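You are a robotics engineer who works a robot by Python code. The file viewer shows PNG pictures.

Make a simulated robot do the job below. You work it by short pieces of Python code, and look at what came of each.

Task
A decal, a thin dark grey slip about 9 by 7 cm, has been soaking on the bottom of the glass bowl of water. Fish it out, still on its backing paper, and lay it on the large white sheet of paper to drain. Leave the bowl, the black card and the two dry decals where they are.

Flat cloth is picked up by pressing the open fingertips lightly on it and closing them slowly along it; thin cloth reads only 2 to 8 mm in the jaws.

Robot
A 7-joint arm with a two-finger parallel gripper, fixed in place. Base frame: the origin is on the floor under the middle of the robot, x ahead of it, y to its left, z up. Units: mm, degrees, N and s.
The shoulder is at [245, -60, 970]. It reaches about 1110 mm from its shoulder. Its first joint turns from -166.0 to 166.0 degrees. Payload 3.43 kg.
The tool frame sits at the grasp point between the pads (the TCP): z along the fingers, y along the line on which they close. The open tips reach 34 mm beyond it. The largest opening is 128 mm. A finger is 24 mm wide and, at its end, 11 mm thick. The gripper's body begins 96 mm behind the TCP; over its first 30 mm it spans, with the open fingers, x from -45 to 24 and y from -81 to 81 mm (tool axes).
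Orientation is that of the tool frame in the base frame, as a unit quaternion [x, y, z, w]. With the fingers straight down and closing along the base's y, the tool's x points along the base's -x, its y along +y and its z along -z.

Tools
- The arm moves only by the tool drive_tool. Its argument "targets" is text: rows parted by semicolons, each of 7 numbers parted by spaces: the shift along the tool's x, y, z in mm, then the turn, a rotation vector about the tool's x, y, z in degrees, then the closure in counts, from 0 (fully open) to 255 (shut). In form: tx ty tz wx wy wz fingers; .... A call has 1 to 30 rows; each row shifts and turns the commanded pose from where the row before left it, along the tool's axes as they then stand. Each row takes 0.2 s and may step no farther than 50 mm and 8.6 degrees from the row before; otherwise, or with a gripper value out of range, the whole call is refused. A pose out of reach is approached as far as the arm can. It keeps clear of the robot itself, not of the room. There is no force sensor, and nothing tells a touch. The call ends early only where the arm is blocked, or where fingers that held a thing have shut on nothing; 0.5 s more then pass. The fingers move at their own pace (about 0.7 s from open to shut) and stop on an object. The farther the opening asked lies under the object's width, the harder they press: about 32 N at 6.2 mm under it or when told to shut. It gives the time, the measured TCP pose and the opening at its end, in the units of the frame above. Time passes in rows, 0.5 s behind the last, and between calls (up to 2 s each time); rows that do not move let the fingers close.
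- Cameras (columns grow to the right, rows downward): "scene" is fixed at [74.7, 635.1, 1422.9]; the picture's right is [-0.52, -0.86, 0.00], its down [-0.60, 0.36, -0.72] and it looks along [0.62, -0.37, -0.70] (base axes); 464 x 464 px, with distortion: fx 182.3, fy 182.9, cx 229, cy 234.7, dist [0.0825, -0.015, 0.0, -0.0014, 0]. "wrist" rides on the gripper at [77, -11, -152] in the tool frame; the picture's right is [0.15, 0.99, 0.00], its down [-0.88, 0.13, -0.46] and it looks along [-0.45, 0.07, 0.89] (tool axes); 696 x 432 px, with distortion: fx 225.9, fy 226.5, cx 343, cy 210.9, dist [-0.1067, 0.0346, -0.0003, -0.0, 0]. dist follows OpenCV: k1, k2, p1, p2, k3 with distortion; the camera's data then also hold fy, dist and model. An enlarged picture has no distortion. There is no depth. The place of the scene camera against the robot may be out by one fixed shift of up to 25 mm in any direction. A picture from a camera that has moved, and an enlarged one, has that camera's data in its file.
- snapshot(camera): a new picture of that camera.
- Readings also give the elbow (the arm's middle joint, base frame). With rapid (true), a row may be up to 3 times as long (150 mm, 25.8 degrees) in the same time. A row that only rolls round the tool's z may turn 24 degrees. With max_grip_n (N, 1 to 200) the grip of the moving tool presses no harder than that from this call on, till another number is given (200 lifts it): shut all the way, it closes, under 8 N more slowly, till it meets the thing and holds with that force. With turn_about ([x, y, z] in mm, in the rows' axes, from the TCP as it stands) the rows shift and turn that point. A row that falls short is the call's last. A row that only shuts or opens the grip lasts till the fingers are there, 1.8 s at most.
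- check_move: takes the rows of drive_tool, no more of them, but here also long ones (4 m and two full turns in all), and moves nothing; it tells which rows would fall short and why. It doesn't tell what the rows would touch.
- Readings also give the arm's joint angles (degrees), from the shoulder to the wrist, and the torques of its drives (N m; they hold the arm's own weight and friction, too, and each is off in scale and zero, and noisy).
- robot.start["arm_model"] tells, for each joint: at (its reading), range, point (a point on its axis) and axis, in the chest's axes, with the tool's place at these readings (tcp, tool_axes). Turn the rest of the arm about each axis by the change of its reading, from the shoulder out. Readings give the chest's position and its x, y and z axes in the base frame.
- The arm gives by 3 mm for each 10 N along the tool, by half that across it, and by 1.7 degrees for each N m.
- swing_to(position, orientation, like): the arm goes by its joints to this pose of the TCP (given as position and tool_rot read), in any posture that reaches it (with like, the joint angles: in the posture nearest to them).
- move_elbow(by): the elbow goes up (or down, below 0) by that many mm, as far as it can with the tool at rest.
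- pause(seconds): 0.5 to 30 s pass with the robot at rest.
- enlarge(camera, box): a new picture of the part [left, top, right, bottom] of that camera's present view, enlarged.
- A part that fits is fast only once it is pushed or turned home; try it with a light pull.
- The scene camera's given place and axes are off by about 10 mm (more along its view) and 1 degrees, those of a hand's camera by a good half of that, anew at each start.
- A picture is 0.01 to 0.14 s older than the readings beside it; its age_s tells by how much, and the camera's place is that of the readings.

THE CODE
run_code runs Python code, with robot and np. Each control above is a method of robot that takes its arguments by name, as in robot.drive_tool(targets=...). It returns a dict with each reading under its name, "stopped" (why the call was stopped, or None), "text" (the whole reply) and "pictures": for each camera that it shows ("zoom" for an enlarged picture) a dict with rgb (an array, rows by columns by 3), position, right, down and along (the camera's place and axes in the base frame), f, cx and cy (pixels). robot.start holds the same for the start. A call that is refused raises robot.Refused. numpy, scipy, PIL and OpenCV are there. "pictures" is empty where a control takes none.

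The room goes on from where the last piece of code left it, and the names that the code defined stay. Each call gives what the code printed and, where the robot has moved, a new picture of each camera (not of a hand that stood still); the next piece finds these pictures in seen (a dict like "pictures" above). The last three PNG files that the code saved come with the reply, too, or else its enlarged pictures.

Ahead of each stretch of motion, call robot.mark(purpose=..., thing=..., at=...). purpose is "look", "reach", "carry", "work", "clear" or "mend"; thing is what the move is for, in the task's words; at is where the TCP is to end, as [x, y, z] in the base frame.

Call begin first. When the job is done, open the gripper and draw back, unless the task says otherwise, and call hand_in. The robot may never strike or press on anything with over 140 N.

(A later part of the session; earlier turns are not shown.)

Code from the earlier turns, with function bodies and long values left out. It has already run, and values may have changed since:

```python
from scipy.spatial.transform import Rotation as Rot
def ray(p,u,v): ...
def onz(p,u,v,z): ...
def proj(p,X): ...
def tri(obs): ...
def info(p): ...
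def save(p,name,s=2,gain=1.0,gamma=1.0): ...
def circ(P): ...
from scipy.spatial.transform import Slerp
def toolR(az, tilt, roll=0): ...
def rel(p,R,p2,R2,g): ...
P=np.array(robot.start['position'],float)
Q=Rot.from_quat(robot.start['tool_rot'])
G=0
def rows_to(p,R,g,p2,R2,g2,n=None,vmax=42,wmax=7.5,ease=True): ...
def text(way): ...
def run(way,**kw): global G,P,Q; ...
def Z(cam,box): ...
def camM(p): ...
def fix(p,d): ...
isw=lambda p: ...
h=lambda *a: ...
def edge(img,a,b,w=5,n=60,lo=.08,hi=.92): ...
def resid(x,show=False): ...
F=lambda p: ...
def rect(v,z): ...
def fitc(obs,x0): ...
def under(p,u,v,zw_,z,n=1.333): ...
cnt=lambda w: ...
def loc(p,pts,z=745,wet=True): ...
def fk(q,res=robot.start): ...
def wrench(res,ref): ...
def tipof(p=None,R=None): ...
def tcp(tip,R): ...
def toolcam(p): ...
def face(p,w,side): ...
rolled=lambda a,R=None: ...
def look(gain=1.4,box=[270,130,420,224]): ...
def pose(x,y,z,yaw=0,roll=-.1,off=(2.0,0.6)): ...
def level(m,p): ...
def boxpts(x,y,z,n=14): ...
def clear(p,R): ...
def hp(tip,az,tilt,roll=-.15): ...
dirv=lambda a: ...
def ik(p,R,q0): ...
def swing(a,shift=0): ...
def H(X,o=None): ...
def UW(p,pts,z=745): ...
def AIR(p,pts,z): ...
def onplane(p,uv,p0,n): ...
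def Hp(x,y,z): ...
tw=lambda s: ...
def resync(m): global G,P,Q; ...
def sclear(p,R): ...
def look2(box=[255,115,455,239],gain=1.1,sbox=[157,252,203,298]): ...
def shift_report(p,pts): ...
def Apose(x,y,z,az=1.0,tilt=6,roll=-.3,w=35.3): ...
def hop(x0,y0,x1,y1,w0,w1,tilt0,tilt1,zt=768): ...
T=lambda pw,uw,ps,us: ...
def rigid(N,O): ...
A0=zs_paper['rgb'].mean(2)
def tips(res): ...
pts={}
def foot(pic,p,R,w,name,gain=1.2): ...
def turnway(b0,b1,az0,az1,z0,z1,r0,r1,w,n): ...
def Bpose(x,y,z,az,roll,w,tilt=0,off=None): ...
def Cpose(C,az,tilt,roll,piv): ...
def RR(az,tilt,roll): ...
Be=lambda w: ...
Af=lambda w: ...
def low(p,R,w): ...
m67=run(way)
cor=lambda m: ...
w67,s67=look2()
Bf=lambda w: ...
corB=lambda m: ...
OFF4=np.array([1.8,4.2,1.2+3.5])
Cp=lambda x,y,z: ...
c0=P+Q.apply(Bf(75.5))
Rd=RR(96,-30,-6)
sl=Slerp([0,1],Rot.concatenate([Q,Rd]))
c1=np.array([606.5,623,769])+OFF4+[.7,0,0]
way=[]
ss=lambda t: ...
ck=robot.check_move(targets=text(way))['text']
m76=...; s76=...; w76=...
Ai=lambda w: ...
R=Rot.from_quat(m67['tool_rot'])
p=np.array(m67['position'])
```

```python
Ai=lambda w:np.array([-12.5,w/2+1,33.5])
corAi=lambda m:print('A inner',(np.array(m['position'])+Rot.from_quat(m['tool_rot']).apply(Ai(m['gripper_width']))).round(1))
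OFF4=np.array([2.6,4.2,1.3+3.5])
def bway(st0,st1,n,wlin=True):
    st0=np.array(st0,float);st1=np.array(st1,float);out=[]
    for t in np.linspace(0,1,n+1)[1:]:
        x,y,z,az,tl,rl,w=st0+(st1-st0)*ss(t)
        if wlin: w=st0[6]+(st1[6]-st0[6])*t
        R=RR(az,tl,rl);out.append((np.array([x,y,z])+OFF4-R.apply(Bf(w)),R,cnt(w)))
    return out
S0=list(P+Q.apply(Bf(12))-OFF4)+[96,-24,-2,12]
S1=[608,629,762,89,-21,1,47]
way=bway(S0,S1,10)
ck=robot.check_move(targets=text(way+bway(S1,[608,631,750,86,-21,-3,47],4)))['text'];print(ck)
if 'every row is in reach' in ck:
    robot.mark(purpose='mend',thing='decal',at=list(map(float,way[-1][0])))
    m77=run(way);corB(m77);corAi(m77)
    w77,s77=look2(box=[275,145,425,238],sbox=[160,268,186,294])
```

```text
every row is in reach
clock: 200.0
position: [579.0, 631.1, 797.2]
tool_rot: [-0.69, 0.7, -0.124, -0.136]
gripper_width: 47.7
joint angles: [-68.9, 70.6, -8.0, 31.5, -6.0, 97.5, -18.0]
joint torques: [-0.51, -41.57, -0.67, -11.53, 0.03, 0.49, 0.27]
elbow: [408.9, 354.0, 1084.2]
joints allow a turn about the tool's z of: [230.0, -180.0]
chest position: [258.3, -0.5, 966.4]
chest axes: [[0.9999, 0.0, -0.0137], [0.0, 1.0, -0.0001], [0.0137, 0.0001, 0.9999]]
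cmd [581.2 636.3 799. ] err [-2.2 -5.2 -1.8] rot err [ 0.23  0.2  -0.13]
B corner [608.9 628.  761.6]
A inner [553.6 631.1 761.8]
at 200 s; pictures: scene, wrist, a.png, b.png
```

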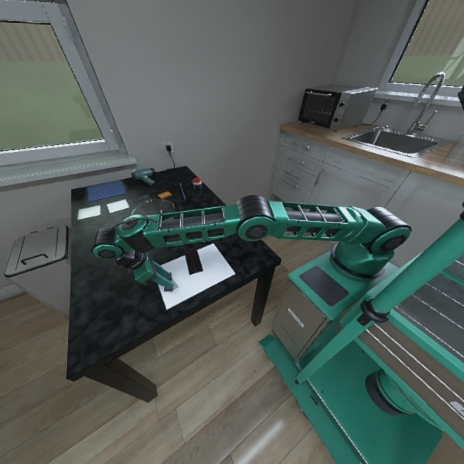

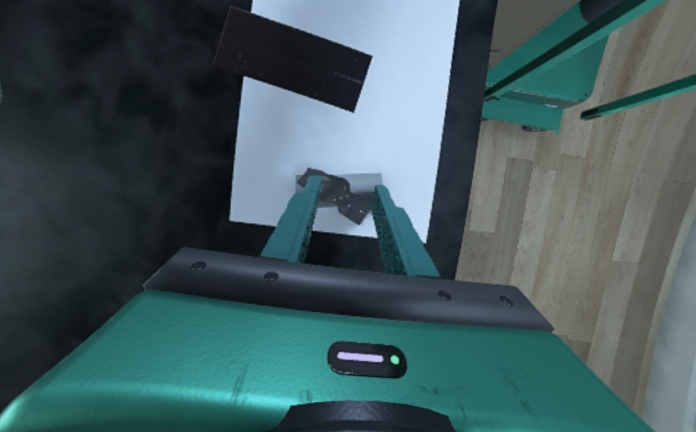

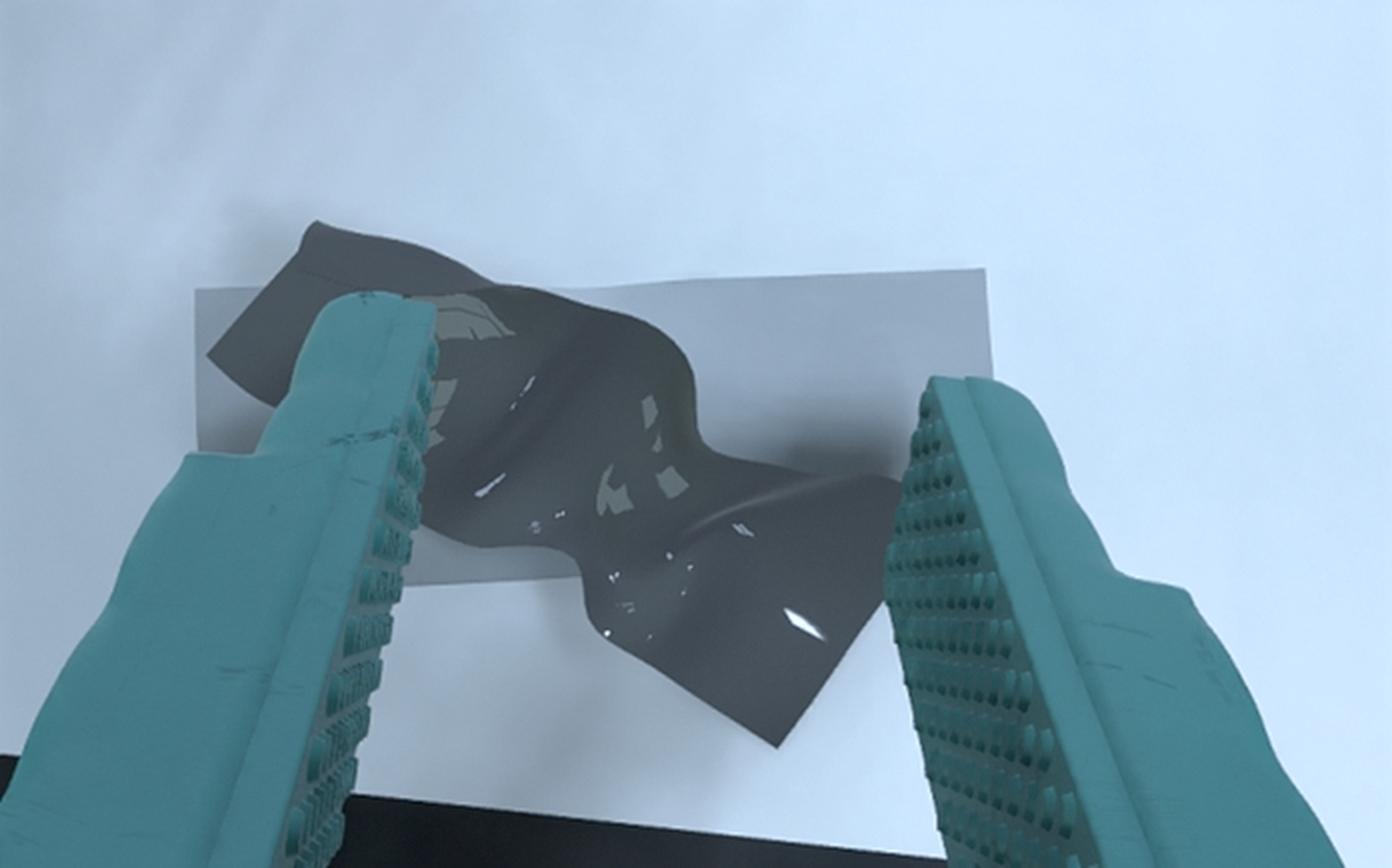

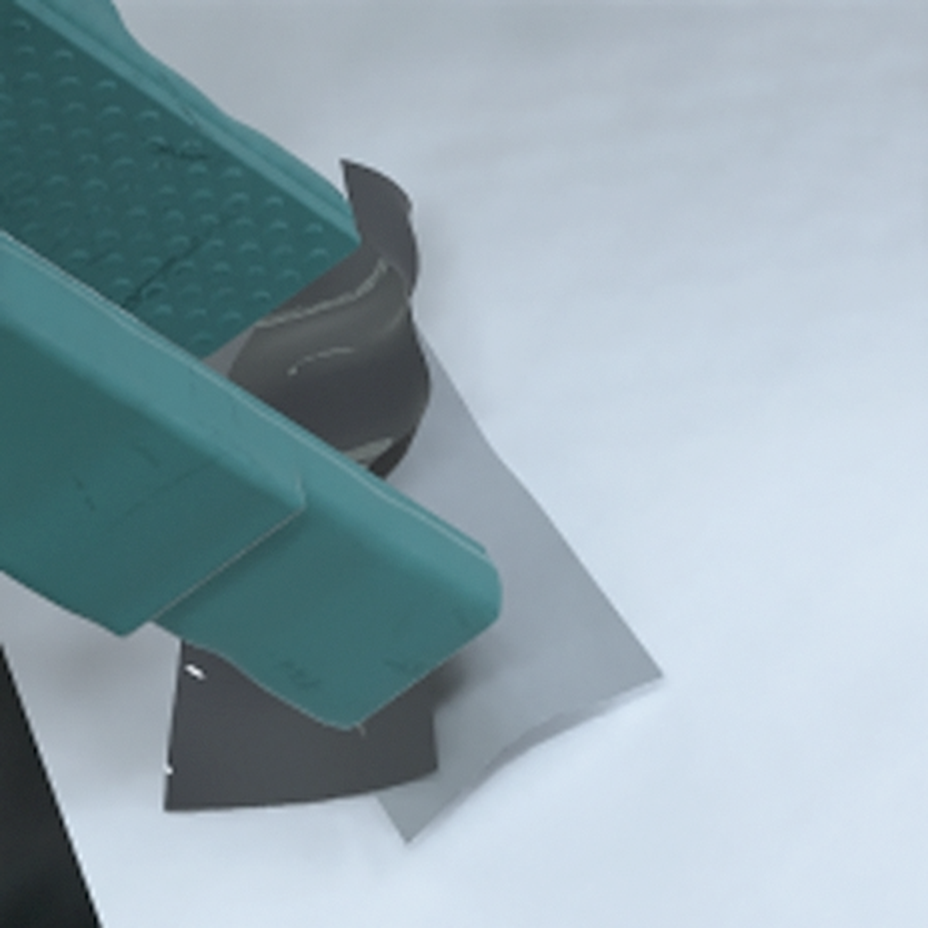

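```python
for n_,uw,us in [('NR',(778,749),(163,810)),('FL',(317,220),(340,158)),('bNL',(986,268),(664,676))]:
    X,e=T(w77,uw,s77,us); pts[n_]=X; print(n_,X.round(1),np.round(e,1))
for z in (744,748,752,756,760):
    X=AIR(s77,[(439,768)],z)[0];print(z,X.round(1),np.linalg.norm(X-pts['NR']).round(1),(proj(F(w77),X)*2).round())
print(AIR(w77,[(206,355)],755),AIR(w77,[(206,355)],748))
a=Z('scene',[165,282,177,294]); save(a,'b.png',2,1.6,.8)
a=Z('wrist',[345,185,395,216]); save(a,'a.png',2,1.6,.8)
```

```text
NR [560.8 653.5 739.1] [1.8 1.8]
FL [615.1 605.1 771.8] [3.8 3.8]
bNL [544.9 596.8 743.1] [1.6 1.6]
744 [546.3 625.4 744. ] 32.0 [[940. 538.]]
748 [543.6 625.4 748. ] 34.1 [[971. 543.]]
752 [541.  625.4 752. ] 36.7 [[1004.  548.]]
756 [538.3 625.4 756. ] 39.8 [[1038.  554.]]
760 [535.6 625.3 760. ] 43.1 [[1073.  559.]]
[[626.91661579 614.98432023 755.        ]] [[627.9193127  614.93948574 748.        ]]
at 200 s; pictures: b.png, a.png
```

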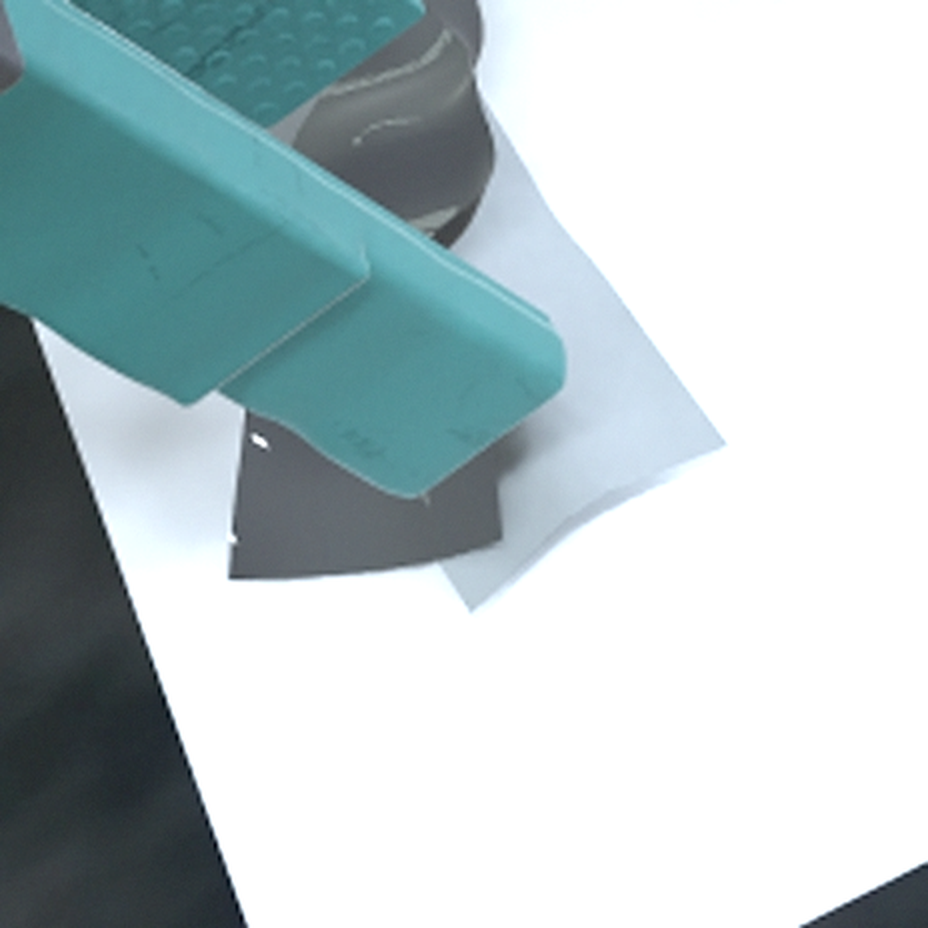

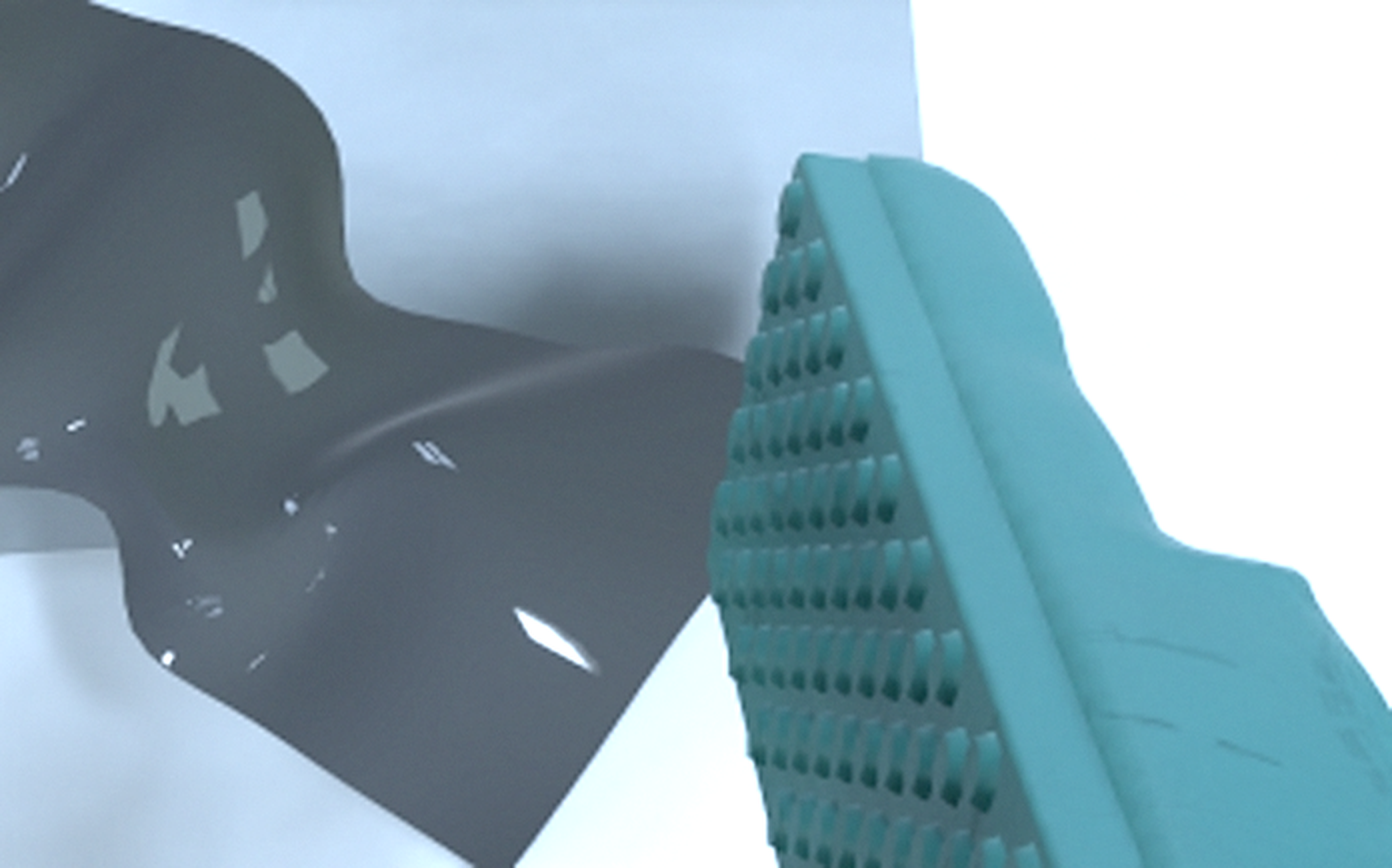

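```python
S2=[608,630,750,89,-21,-4,47]
S2b=[607,630,754,95,-21,-3,47]
S3=[602.5,629.5,753,120,-21,-3,47]
way=bway(S1,S2,5);way+=[way[-1]]+bway(S2,S2b,3)+bway(S2b,S3,10)
print(way[5][0]+way[5][1].apply(Ai(47))-OFF4+[0,0,3.5], way[-1][0]+way[-1][1].apply(Ai(47))-OFF4+[0,0,3.5])
ck=robot.check_move(targets=text(way))['text'];print(ck)
if 'every row is in reach' in ck:
    robot.mark(purpose='mend',thing='decal',at=list(map(float,way[-1][0])))
    m78=run(way);corB(m78);corAi(m78)
    w78,s78=look2(box=[275,145,425,238],sbox=[160,268,186,294])
```

```text
[553.91464952 632.44847792 745.73599208] [554.68929501 603.83172131 749.6607049 ]
every row is in reach
clock: 204.7
position: [573.9, 614.2, 785.8]
tool_rot: [0.851, -0.492, 0.171, 0.065]
gripper_width: 47.7
joint angles: [-81.7, 61.4, -30.3, 56.8, -23.1, 73.4, -34.2]
joint torques: [-0.06, -38.62, -4.45, -9.99, 0.52, 0.26, 0.29]
elbow: [324.4, 353.1, 1158.3]
joints allow a turn about the tool's z of: [300.0, -200.0]
chest position: [258.3, -0.6, 966.5]
chest axes: [[0.9999, 0.0, -0.0137], [0.0, 1.0, -0.0001], [0.0137, 0.0001, 0.9999]]
cmd [576.6 619.8 787.9] err [-2.7 -5.6 -2.1] rot err [ 0.35 -0.18  0.14]
B corner [602.8 628.4 752.4]
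A inner [554.4 602.4 748.7]
at 205 s; pictures: scene, wrist, a.png, b.png
```

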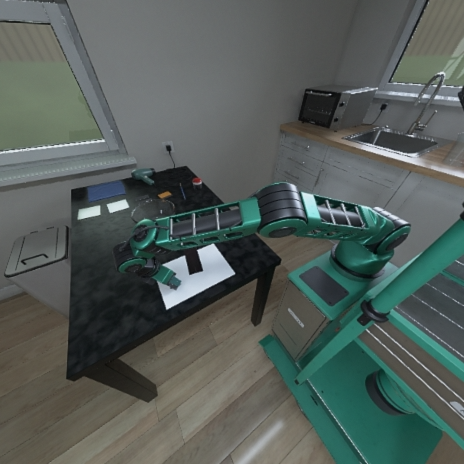

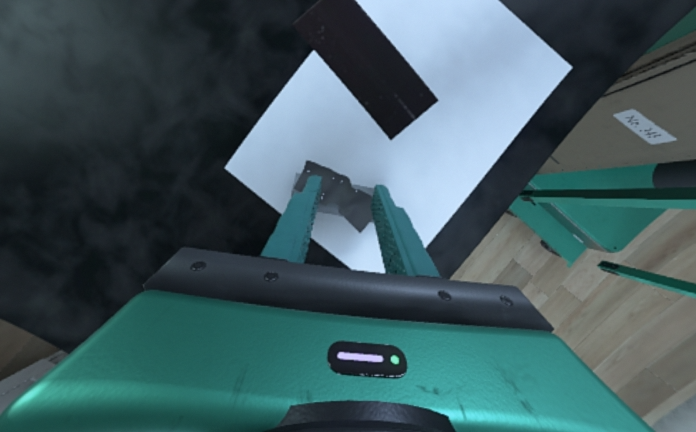

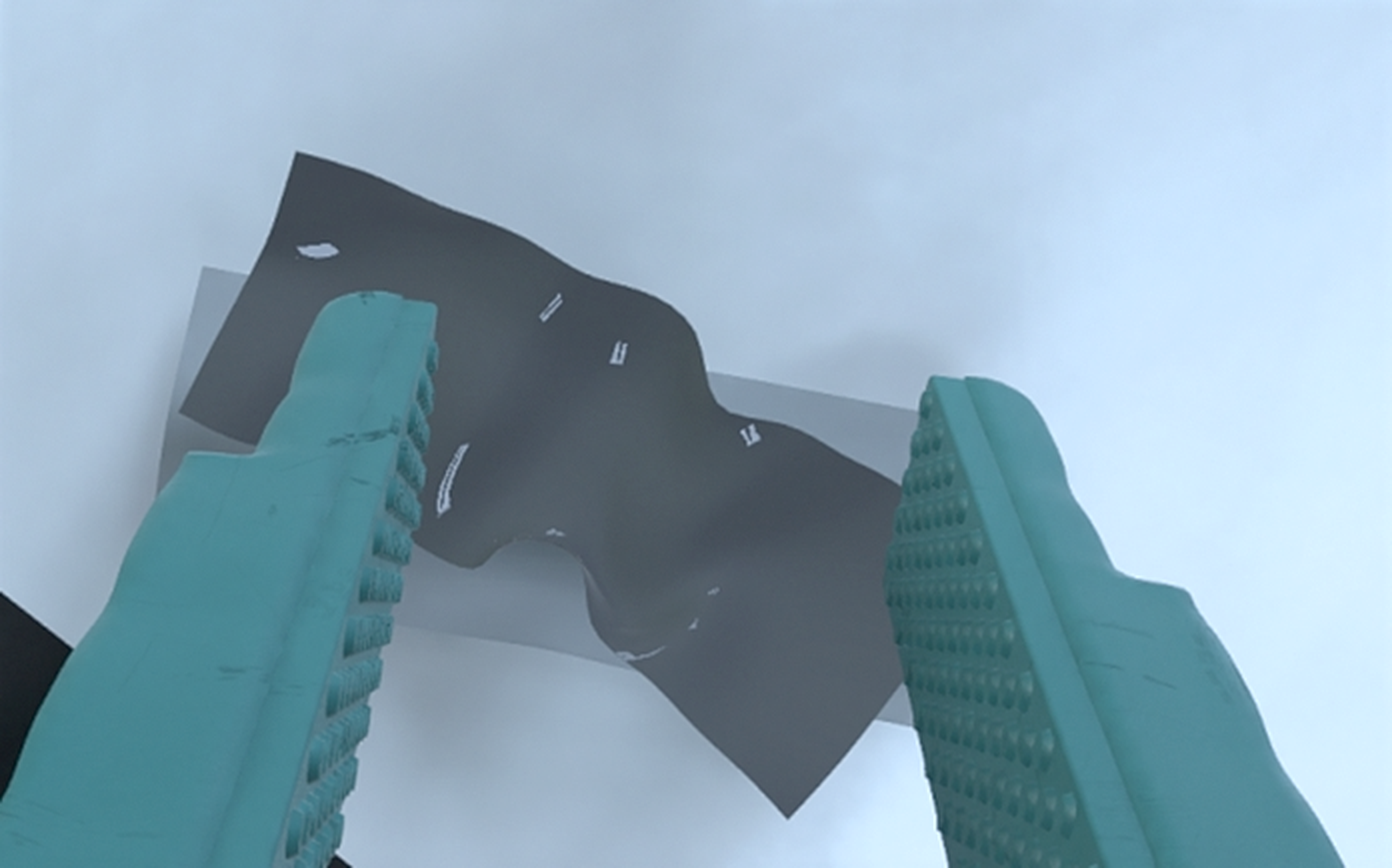

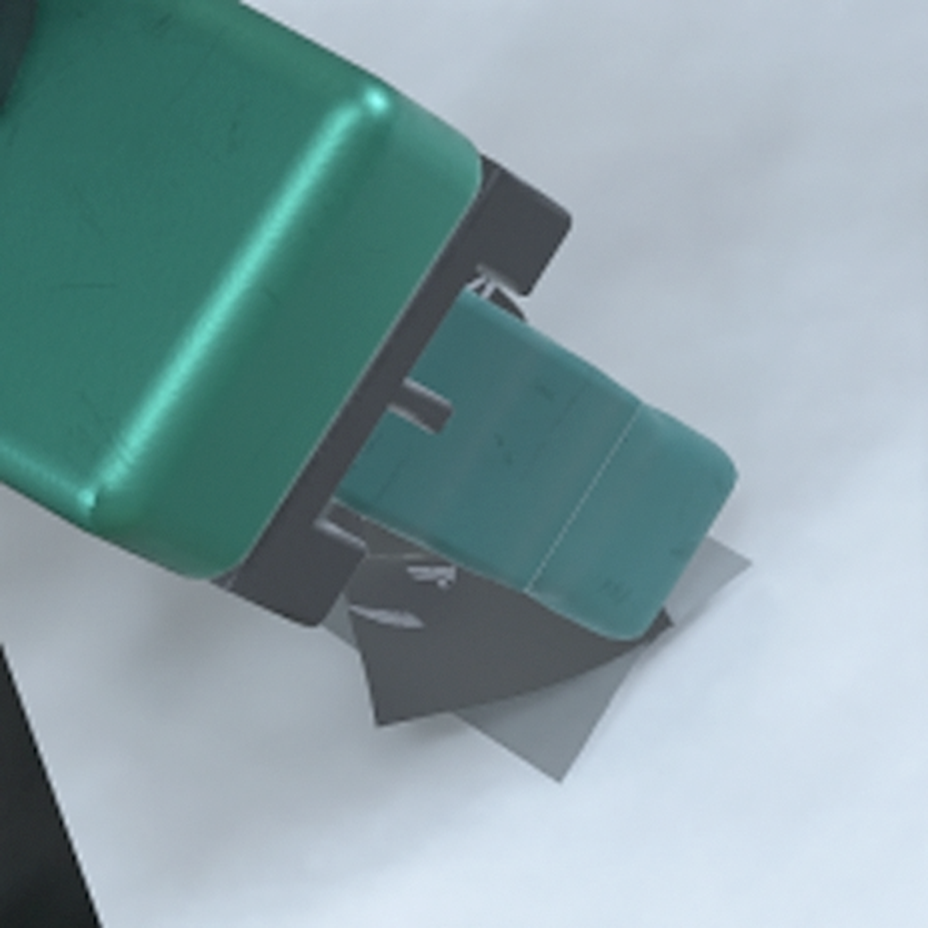

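```python
for n_,uw,us in [('NR',(787,820),(376,726))]:
    X,e=T(w78,uw,s78,us); pts[n_]=X; print(n_,X.round(1),np.round(e,1))
for z in (740,744):
    print('b',z,AIR(s78,[(753,563),(561,783)],z).round(1).tolist(),AIR(w78,[(203,266),(708,372),(918,411),(393,622),(910,725)],z).round(1).tolist())
print('NL',AIR(s78,[(674,624)],747).round(1))
for z in (750,758,766):print(z,AIR(w78,[(296,151),(179,412)],z).round(1).tolist())
print(AIR(seen['wrist'],[(2*225,2*168),(2*391,2*139)],739))
z78=Z('scene',[140,215,250,325])
B=z78['rgb'].mean(2)
save(np.dstack([A0,B,B]),'c.png',2)
```

```text
NR [549.  628.4 753.2] [1.6 1.6]
b 740 [[555.9, 583.6, 740.0], [539.5, 613.6, 740.0]] [[633.3, 620.3, 740.0], [583.8, 595.5, 740.0], [563.5, 584.8, 740.0], [593.8, 637.9, 740.0], [542.7, 611.8, 740.0]]
b 744 [[553.2, 583.8, 744.0], [536.9, 613.7, 744.0]] [[632.4, 620.0, 744.0], [583.8, 595.7, 744.0], [563.9, 585.1, 744.0], [593.7, 637.3, 744.0], [543.4, 611.6, 744.0]]
NL [[548.2 595.  747. ]]
750 [[630.6, 604.4, 750.0], [624.0, 632.9, 750.0]]
758 [[628.9, 604.4, 758.0], [622.6, 631.8, 758.0]]
766 [[627.2, 604.3, 766.0], [621.1, 630.7, 766.0]]
[[694.85780351 661.39179666 739.        ]
 [581.23411786 537.17361978 739.        ]]
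at 205 s; pictures: c.png
```

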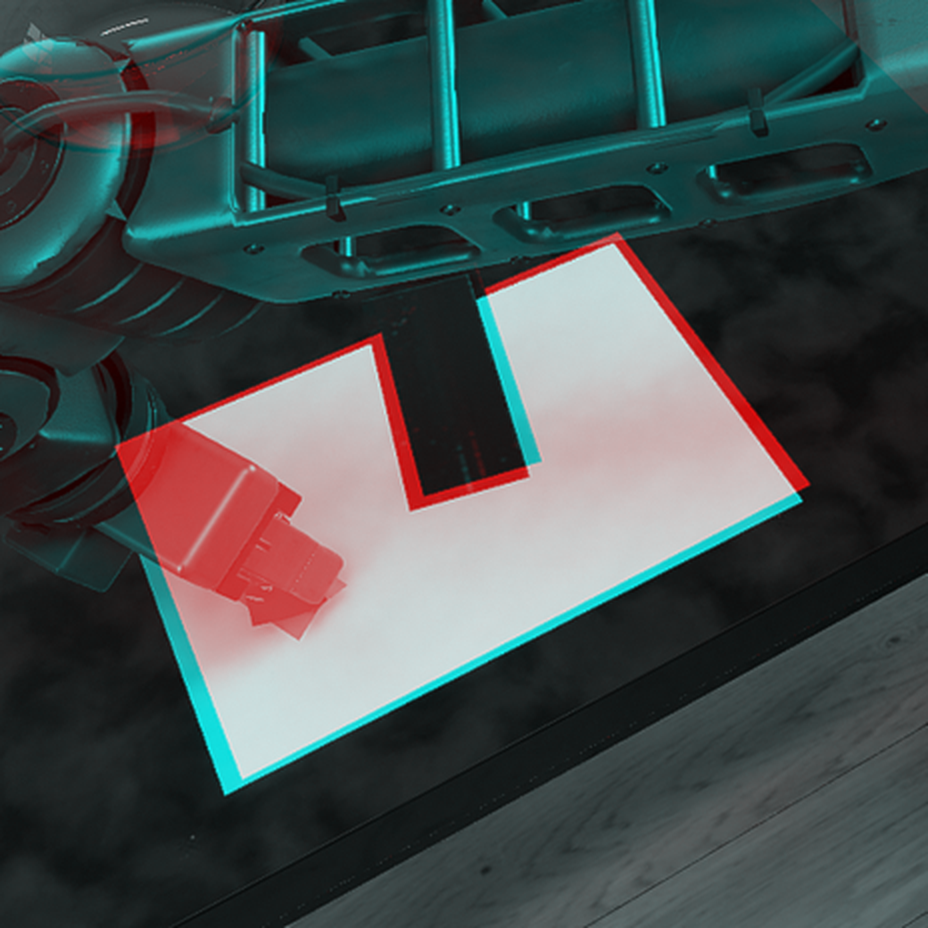

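```python
S4=[602.5,629.5,744.5,120,-21,0,47]
way=bway(S3,S4,5)
ctr=np.array([587,616.])
for t in np.linspace(0,1,11)[1:]:
    s=ss(t);a=np.radians(19*s);c,s_=np.cos(a),np.sin(a)
    xy=ctr+np.array([[c,-s_],[s_,c]])@(np.array(S4[:2])-ctr)
    R=RR(120+19*s,-21,0);way.append((np.array([*xy,744.5-.5*s])+OFF4-R.apply(Bf(47)),R,cnt(47)))
S5=[*xy,744,139,-21,0,47]
ck=robot.check_move(targets=text(way))['text'];print(ck)
if 'every row is in reach' in ck:
    robot.mark(purpose='mend',thing='decal',at=list(map(float,way[-1][0])))
    m79=run(way);corB(m79);corAi(m79)
    w79,s79=look2(box=[275,145,425,238],sbox=[160,268,186,294])
```

```text
every row is in reach
clock: 207.9
position: [575.0, 612.4, 778.4]
tool_rot: [0.921, -0.345, 0.172, 0.059]
gripper_width: 47.7
joint angles: [-86.0, 61.4, -39.0, 61.6, -30.9, 65.2, -47.4]
joint torques: [-0.12, -37.12, -6.68, -8.72, 0.53, 0.16, 0.18]
elbow: [300.3, 354.8, 1158.0]
joints allow a turn about the tool's z of: [310.0, -170.0]
chest position: [258.2, -0.6, 966.5]
chest axes: [[0.9999, 0.0, -0.0136], [0.0, 1.0, 0.0], [0.0136, 0.0, 0.9999]]
cmd [578.3 617.  780.5] err [-3.3 -4.6 -2.1] rot err [ 0.55 -0.06  0.17]
B corner [597.  633.9 743.5]
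A inner [559.2 593.7 742.4]
at 208 s; pictures: scene, wrist, a.png, b.png
```

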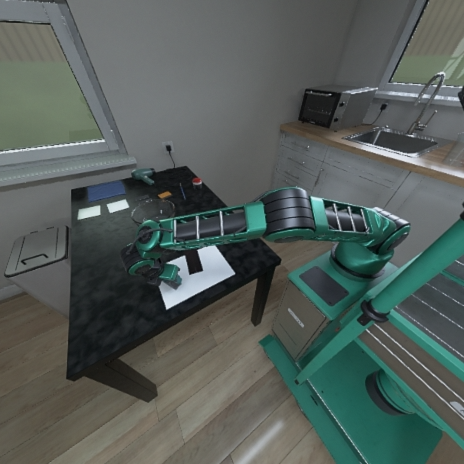

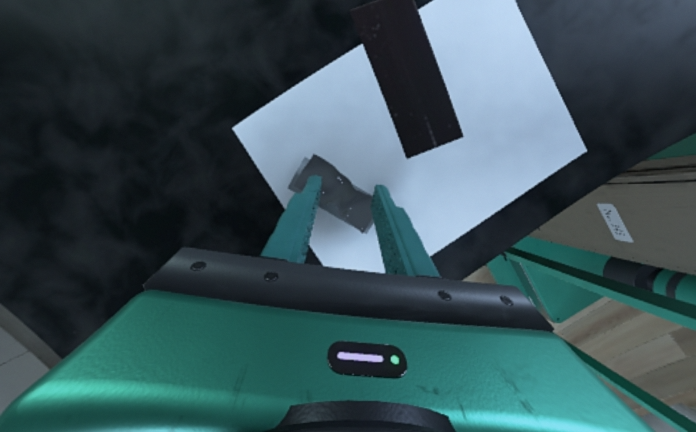

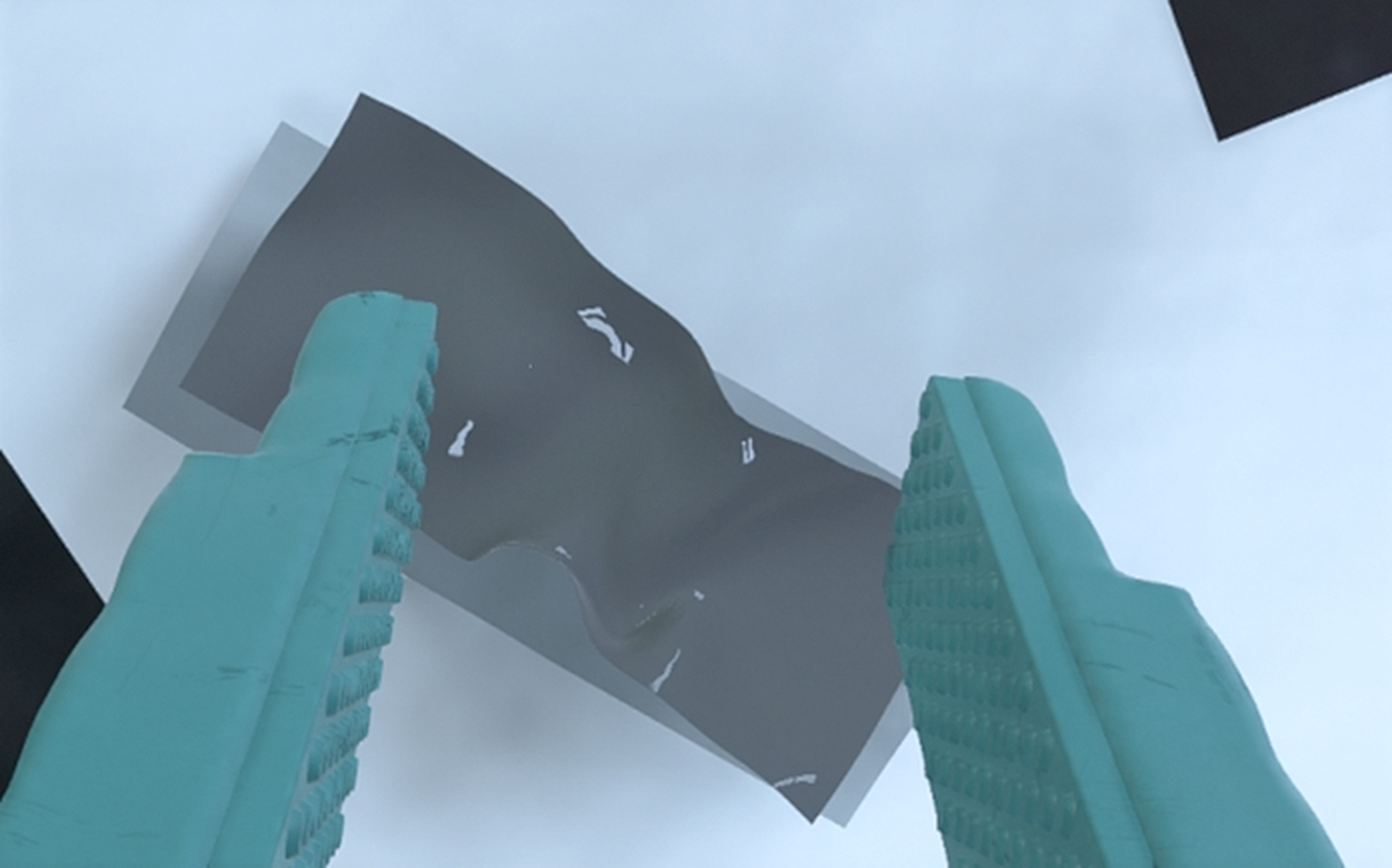

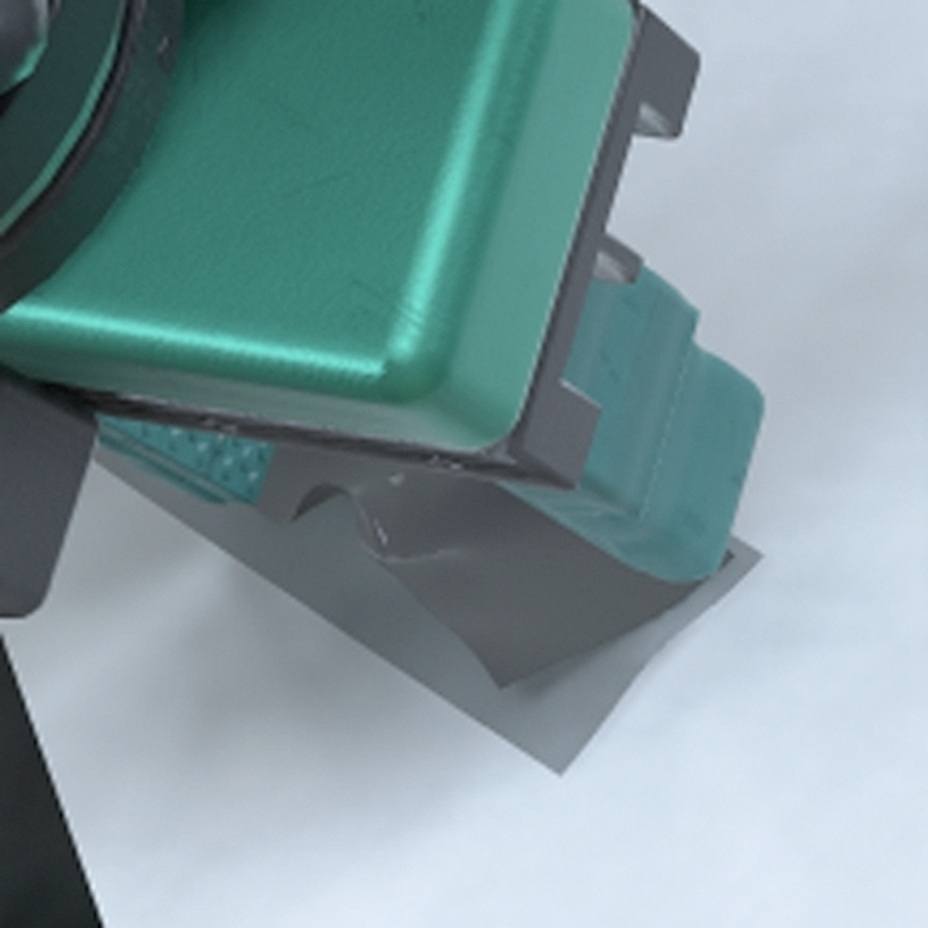

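```python
cor(m79)
def away(st0,st1,n):
    st0=np.array(st0,float);st1=np.array(st1,float);out=[]
    for t in np.linspace(0,1,n+1)[1:]:
        x,y,z,az,tl,rl,w=st0+(st1-st0)*ss(t);w=st0[6]+(st1[6]-st0[6])*t
        R=RR(az,tl,rl);out.append((np.array([x,y,z])+OFF4-R.apply(Af(w)),R,cnt(w)))
    return out
a0=P+Q.apply(Af(47))-OFF4;print(a0)
U0=[*a0,139,-21,0,47]
U1=[a0[0],a0[1],742,139,-33,-6,47]
U2=[a0[0],a0[1],742,139,-33,-9,85.5]
way=away(U0,U1,6)+away(U1,U2,11);way+=[way[-1]]*3
ck=robot.check_move(targets=text(way))['text'];print(ck)
if 'every row is in reach' in ck:
    robot.mark(purpose='clear',thing='decal',at=list(map(float,way[-1][0])))
    m80=run(way);corB(m80);corAi(m80);cor(m80)
    w80,s80=look2(box=[285,145,435,238],sbox=[160,268,186,294])
```

```text
corner [557.2 588.1 742.9]
[557.8968261  588.52823235 744.        ]
every row is in reach
clock: 212.0
position: [576.5, 629.4, 782.0]
tool_rot: [0.896, -0.333, 0.294, 0.026]
gripper_width: 85.7
joint angles: [-96.1, 66.9, -51.4, 62.1, -24.6, 62.8, -48.5]
joint torques: [-1.11, -37.35, -8.79, -7.27, 1.01, 0.05, 0.23]
elbow: [233.2, 368.8, 1125.2]
joints allow a turn about the tool's z of: [300.0, -170.0]
chest position: [258.2, -0.6, 966.5]
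chest axes: [[0.9999, 0.0, -0.0136], [0.0, 1.0, -0.0001], [0.0136, 0.0001, 0.9999]]
cmd [580.8 633.1 784.2] err [-4.3 -3.7 -2.2] rot err [ 0.19  0.06 -0.17]
B corner [616.8 665.6 755.8]
A inner [559.2 594.5 741. ]
corner [556.4 588.9 741.1]
at 212 s; pictures: scene, wrist, a.png, b.png
```

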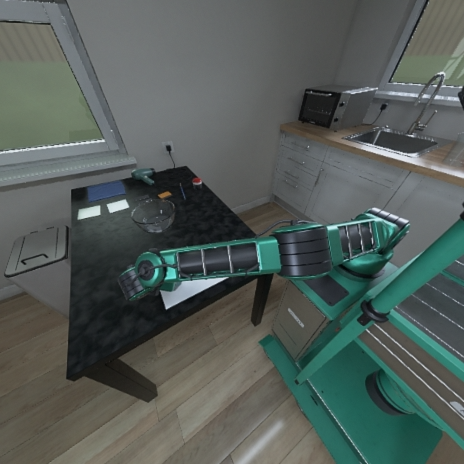

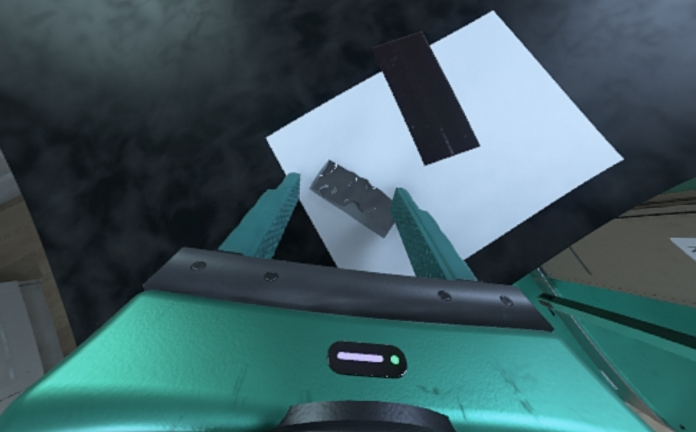

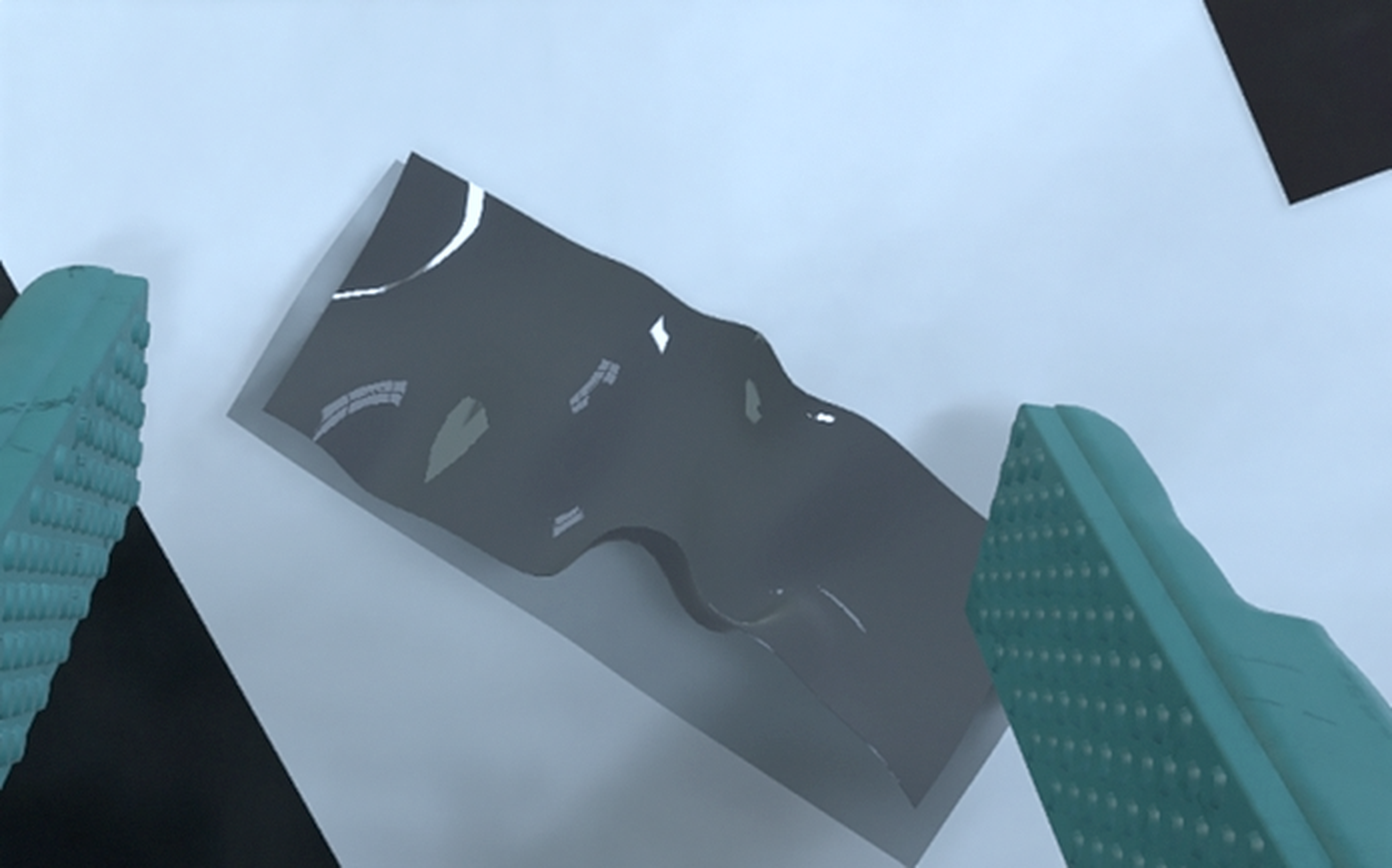

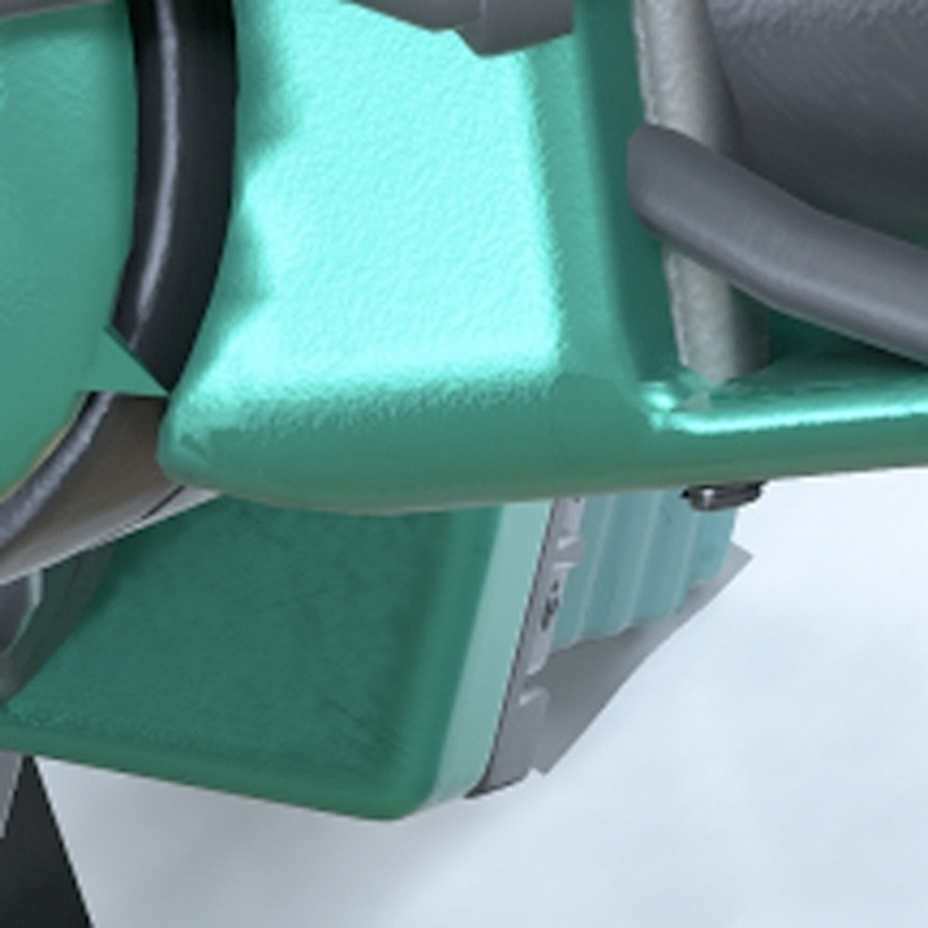

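```python
print('card',AIR(w80,[(1291,205)],740).round(1))
p2=P+np.array([0,0,18.])
way=rows_to(P,Q,G,p2,Q,G,n=5)+[(p2,Q,G)]*3
robot.mark(purpose='clear',thing='decal',at=list(map(float,p2)))
m81=run(way);cor(m81)
w81,s81=look2(box=[285,145,435,238],sbox=[160,268,186,294])
```

```text
card [[579.1 541.1 740. ]]
clock: 213.7
position: [577.6, 629.9, 799.8]
tool_rot: [0.896, -0.332, 0.295, 0.025]
gripper_width: 85.7
joint angles: [-96.1, 65.7, -51.7, 61.9, -24.8, 64.0, -49.0]
joint torques: [-0.74, -37.07, -8.69, -7.8, 1.07, 0.21, 0.25]
elbow: [231.8, 368.1, 1134.5]
joints allow a turn about the tool's z of: [300.0, -170.0]
chest position: [258.2, -0.6, 966.5]
chest axes: [[0.9999, 0.0, -0.0137], [0.0, 1.0, -0.0001], [0.0137, 0.0001, 0.9999]]
cmd [580.8 633.1 802.2] err [-3.2 -3.2 -2.4] rot err [ 0.37  0.13 -0.24]
corner [557.7 589.4 758.8]
at 214 s; pictures: scene, wrist, a.png, b.png
```

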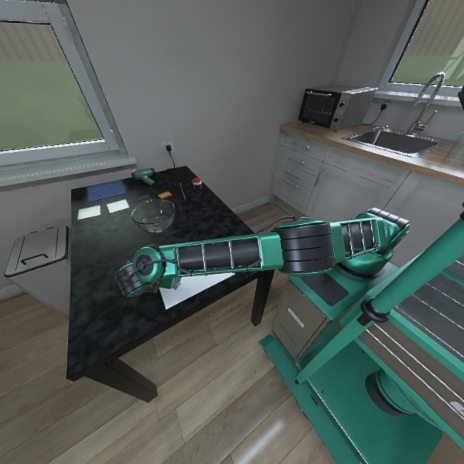

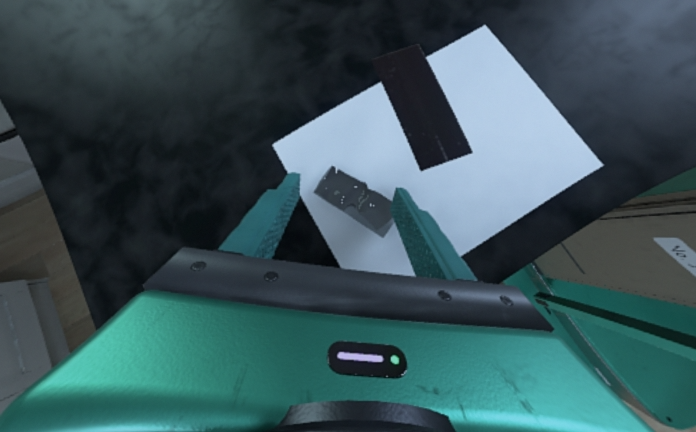

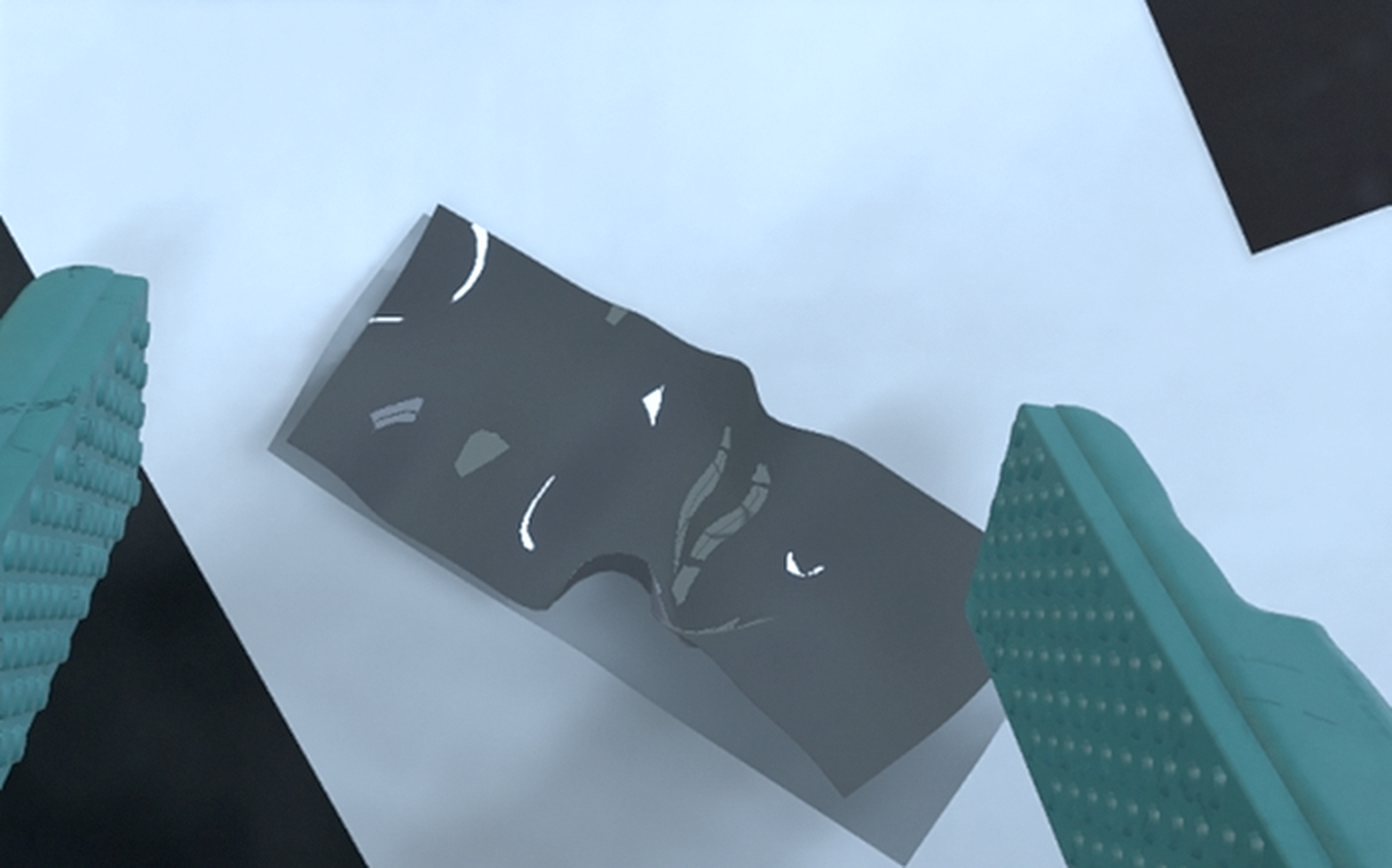

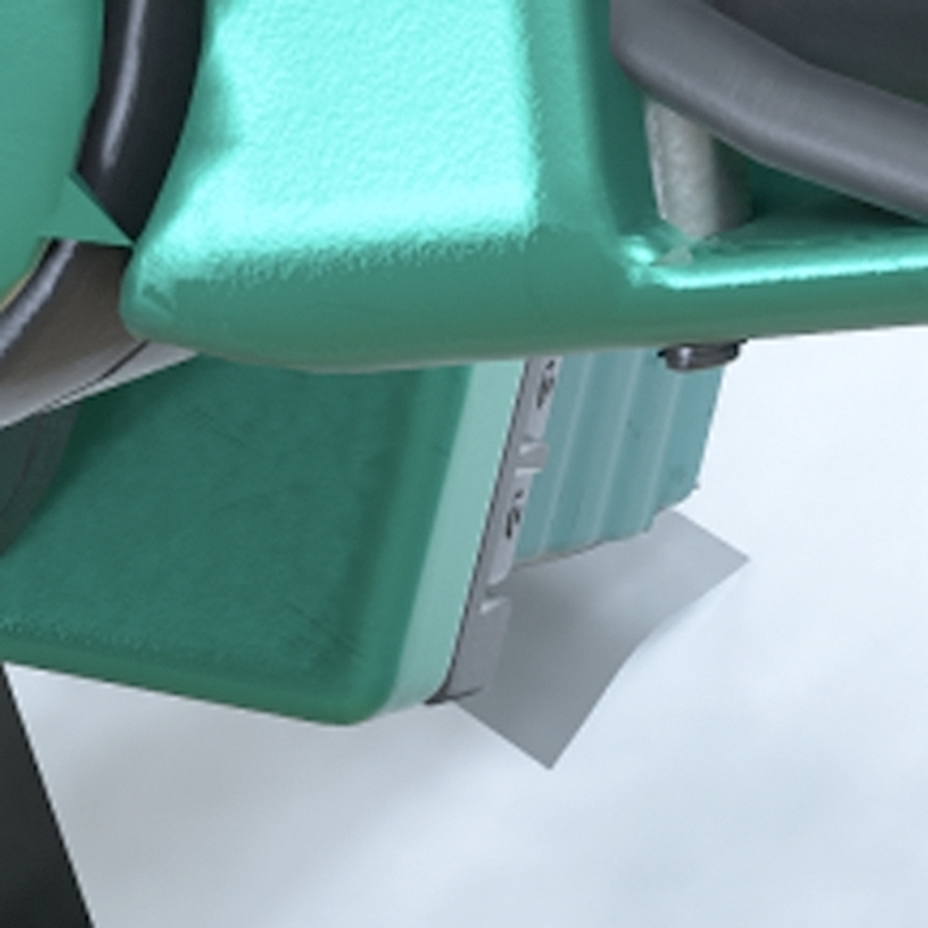

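```python
p2=P+np.array([-1,-1,13.])
way=rows_to(P,Q,G,p2,Q,G,n=3)+[(p2,Q,G)]*5
m82=run(way);cor(m82)
w82,s82=look2(box=[285,145,435,238],sbox=[160,268,186,294])
```

```text
clock: 215.4
position: [576.6, 627.7, 813.0]
tool_rot: [0.896, -0.332, 0.295, 0.025]
gripper_width: 85.7
joint angles: [-96.4, 64.7, -52.1, 62.1, -25.1, 64.7, -49.3]
joint torques: [-0.65, -37.34, -8.46, -7.45, 1.01, 0.24, 0.23]
elbow: [231.5, 364.9, 1143.0]
joints allow a turn about the tool's z of: [300.0, -170.0]
chest position: [258.2, -0.6, 966.5]
chest axes: [[0.9999, 0.0, -0.0137], [0.0, 1.0, -0.0001], [0.0137, 0.0001, 0.9999]]
cmd [579.8 632.1 815.2] err [-3.2 -4.4 -2.2] rot err [ 0.37  0.13 -0.24]
corner [556.7 587.2 772. ]
at 215 s; pictures: scene, wrist, a.png, b.png
```

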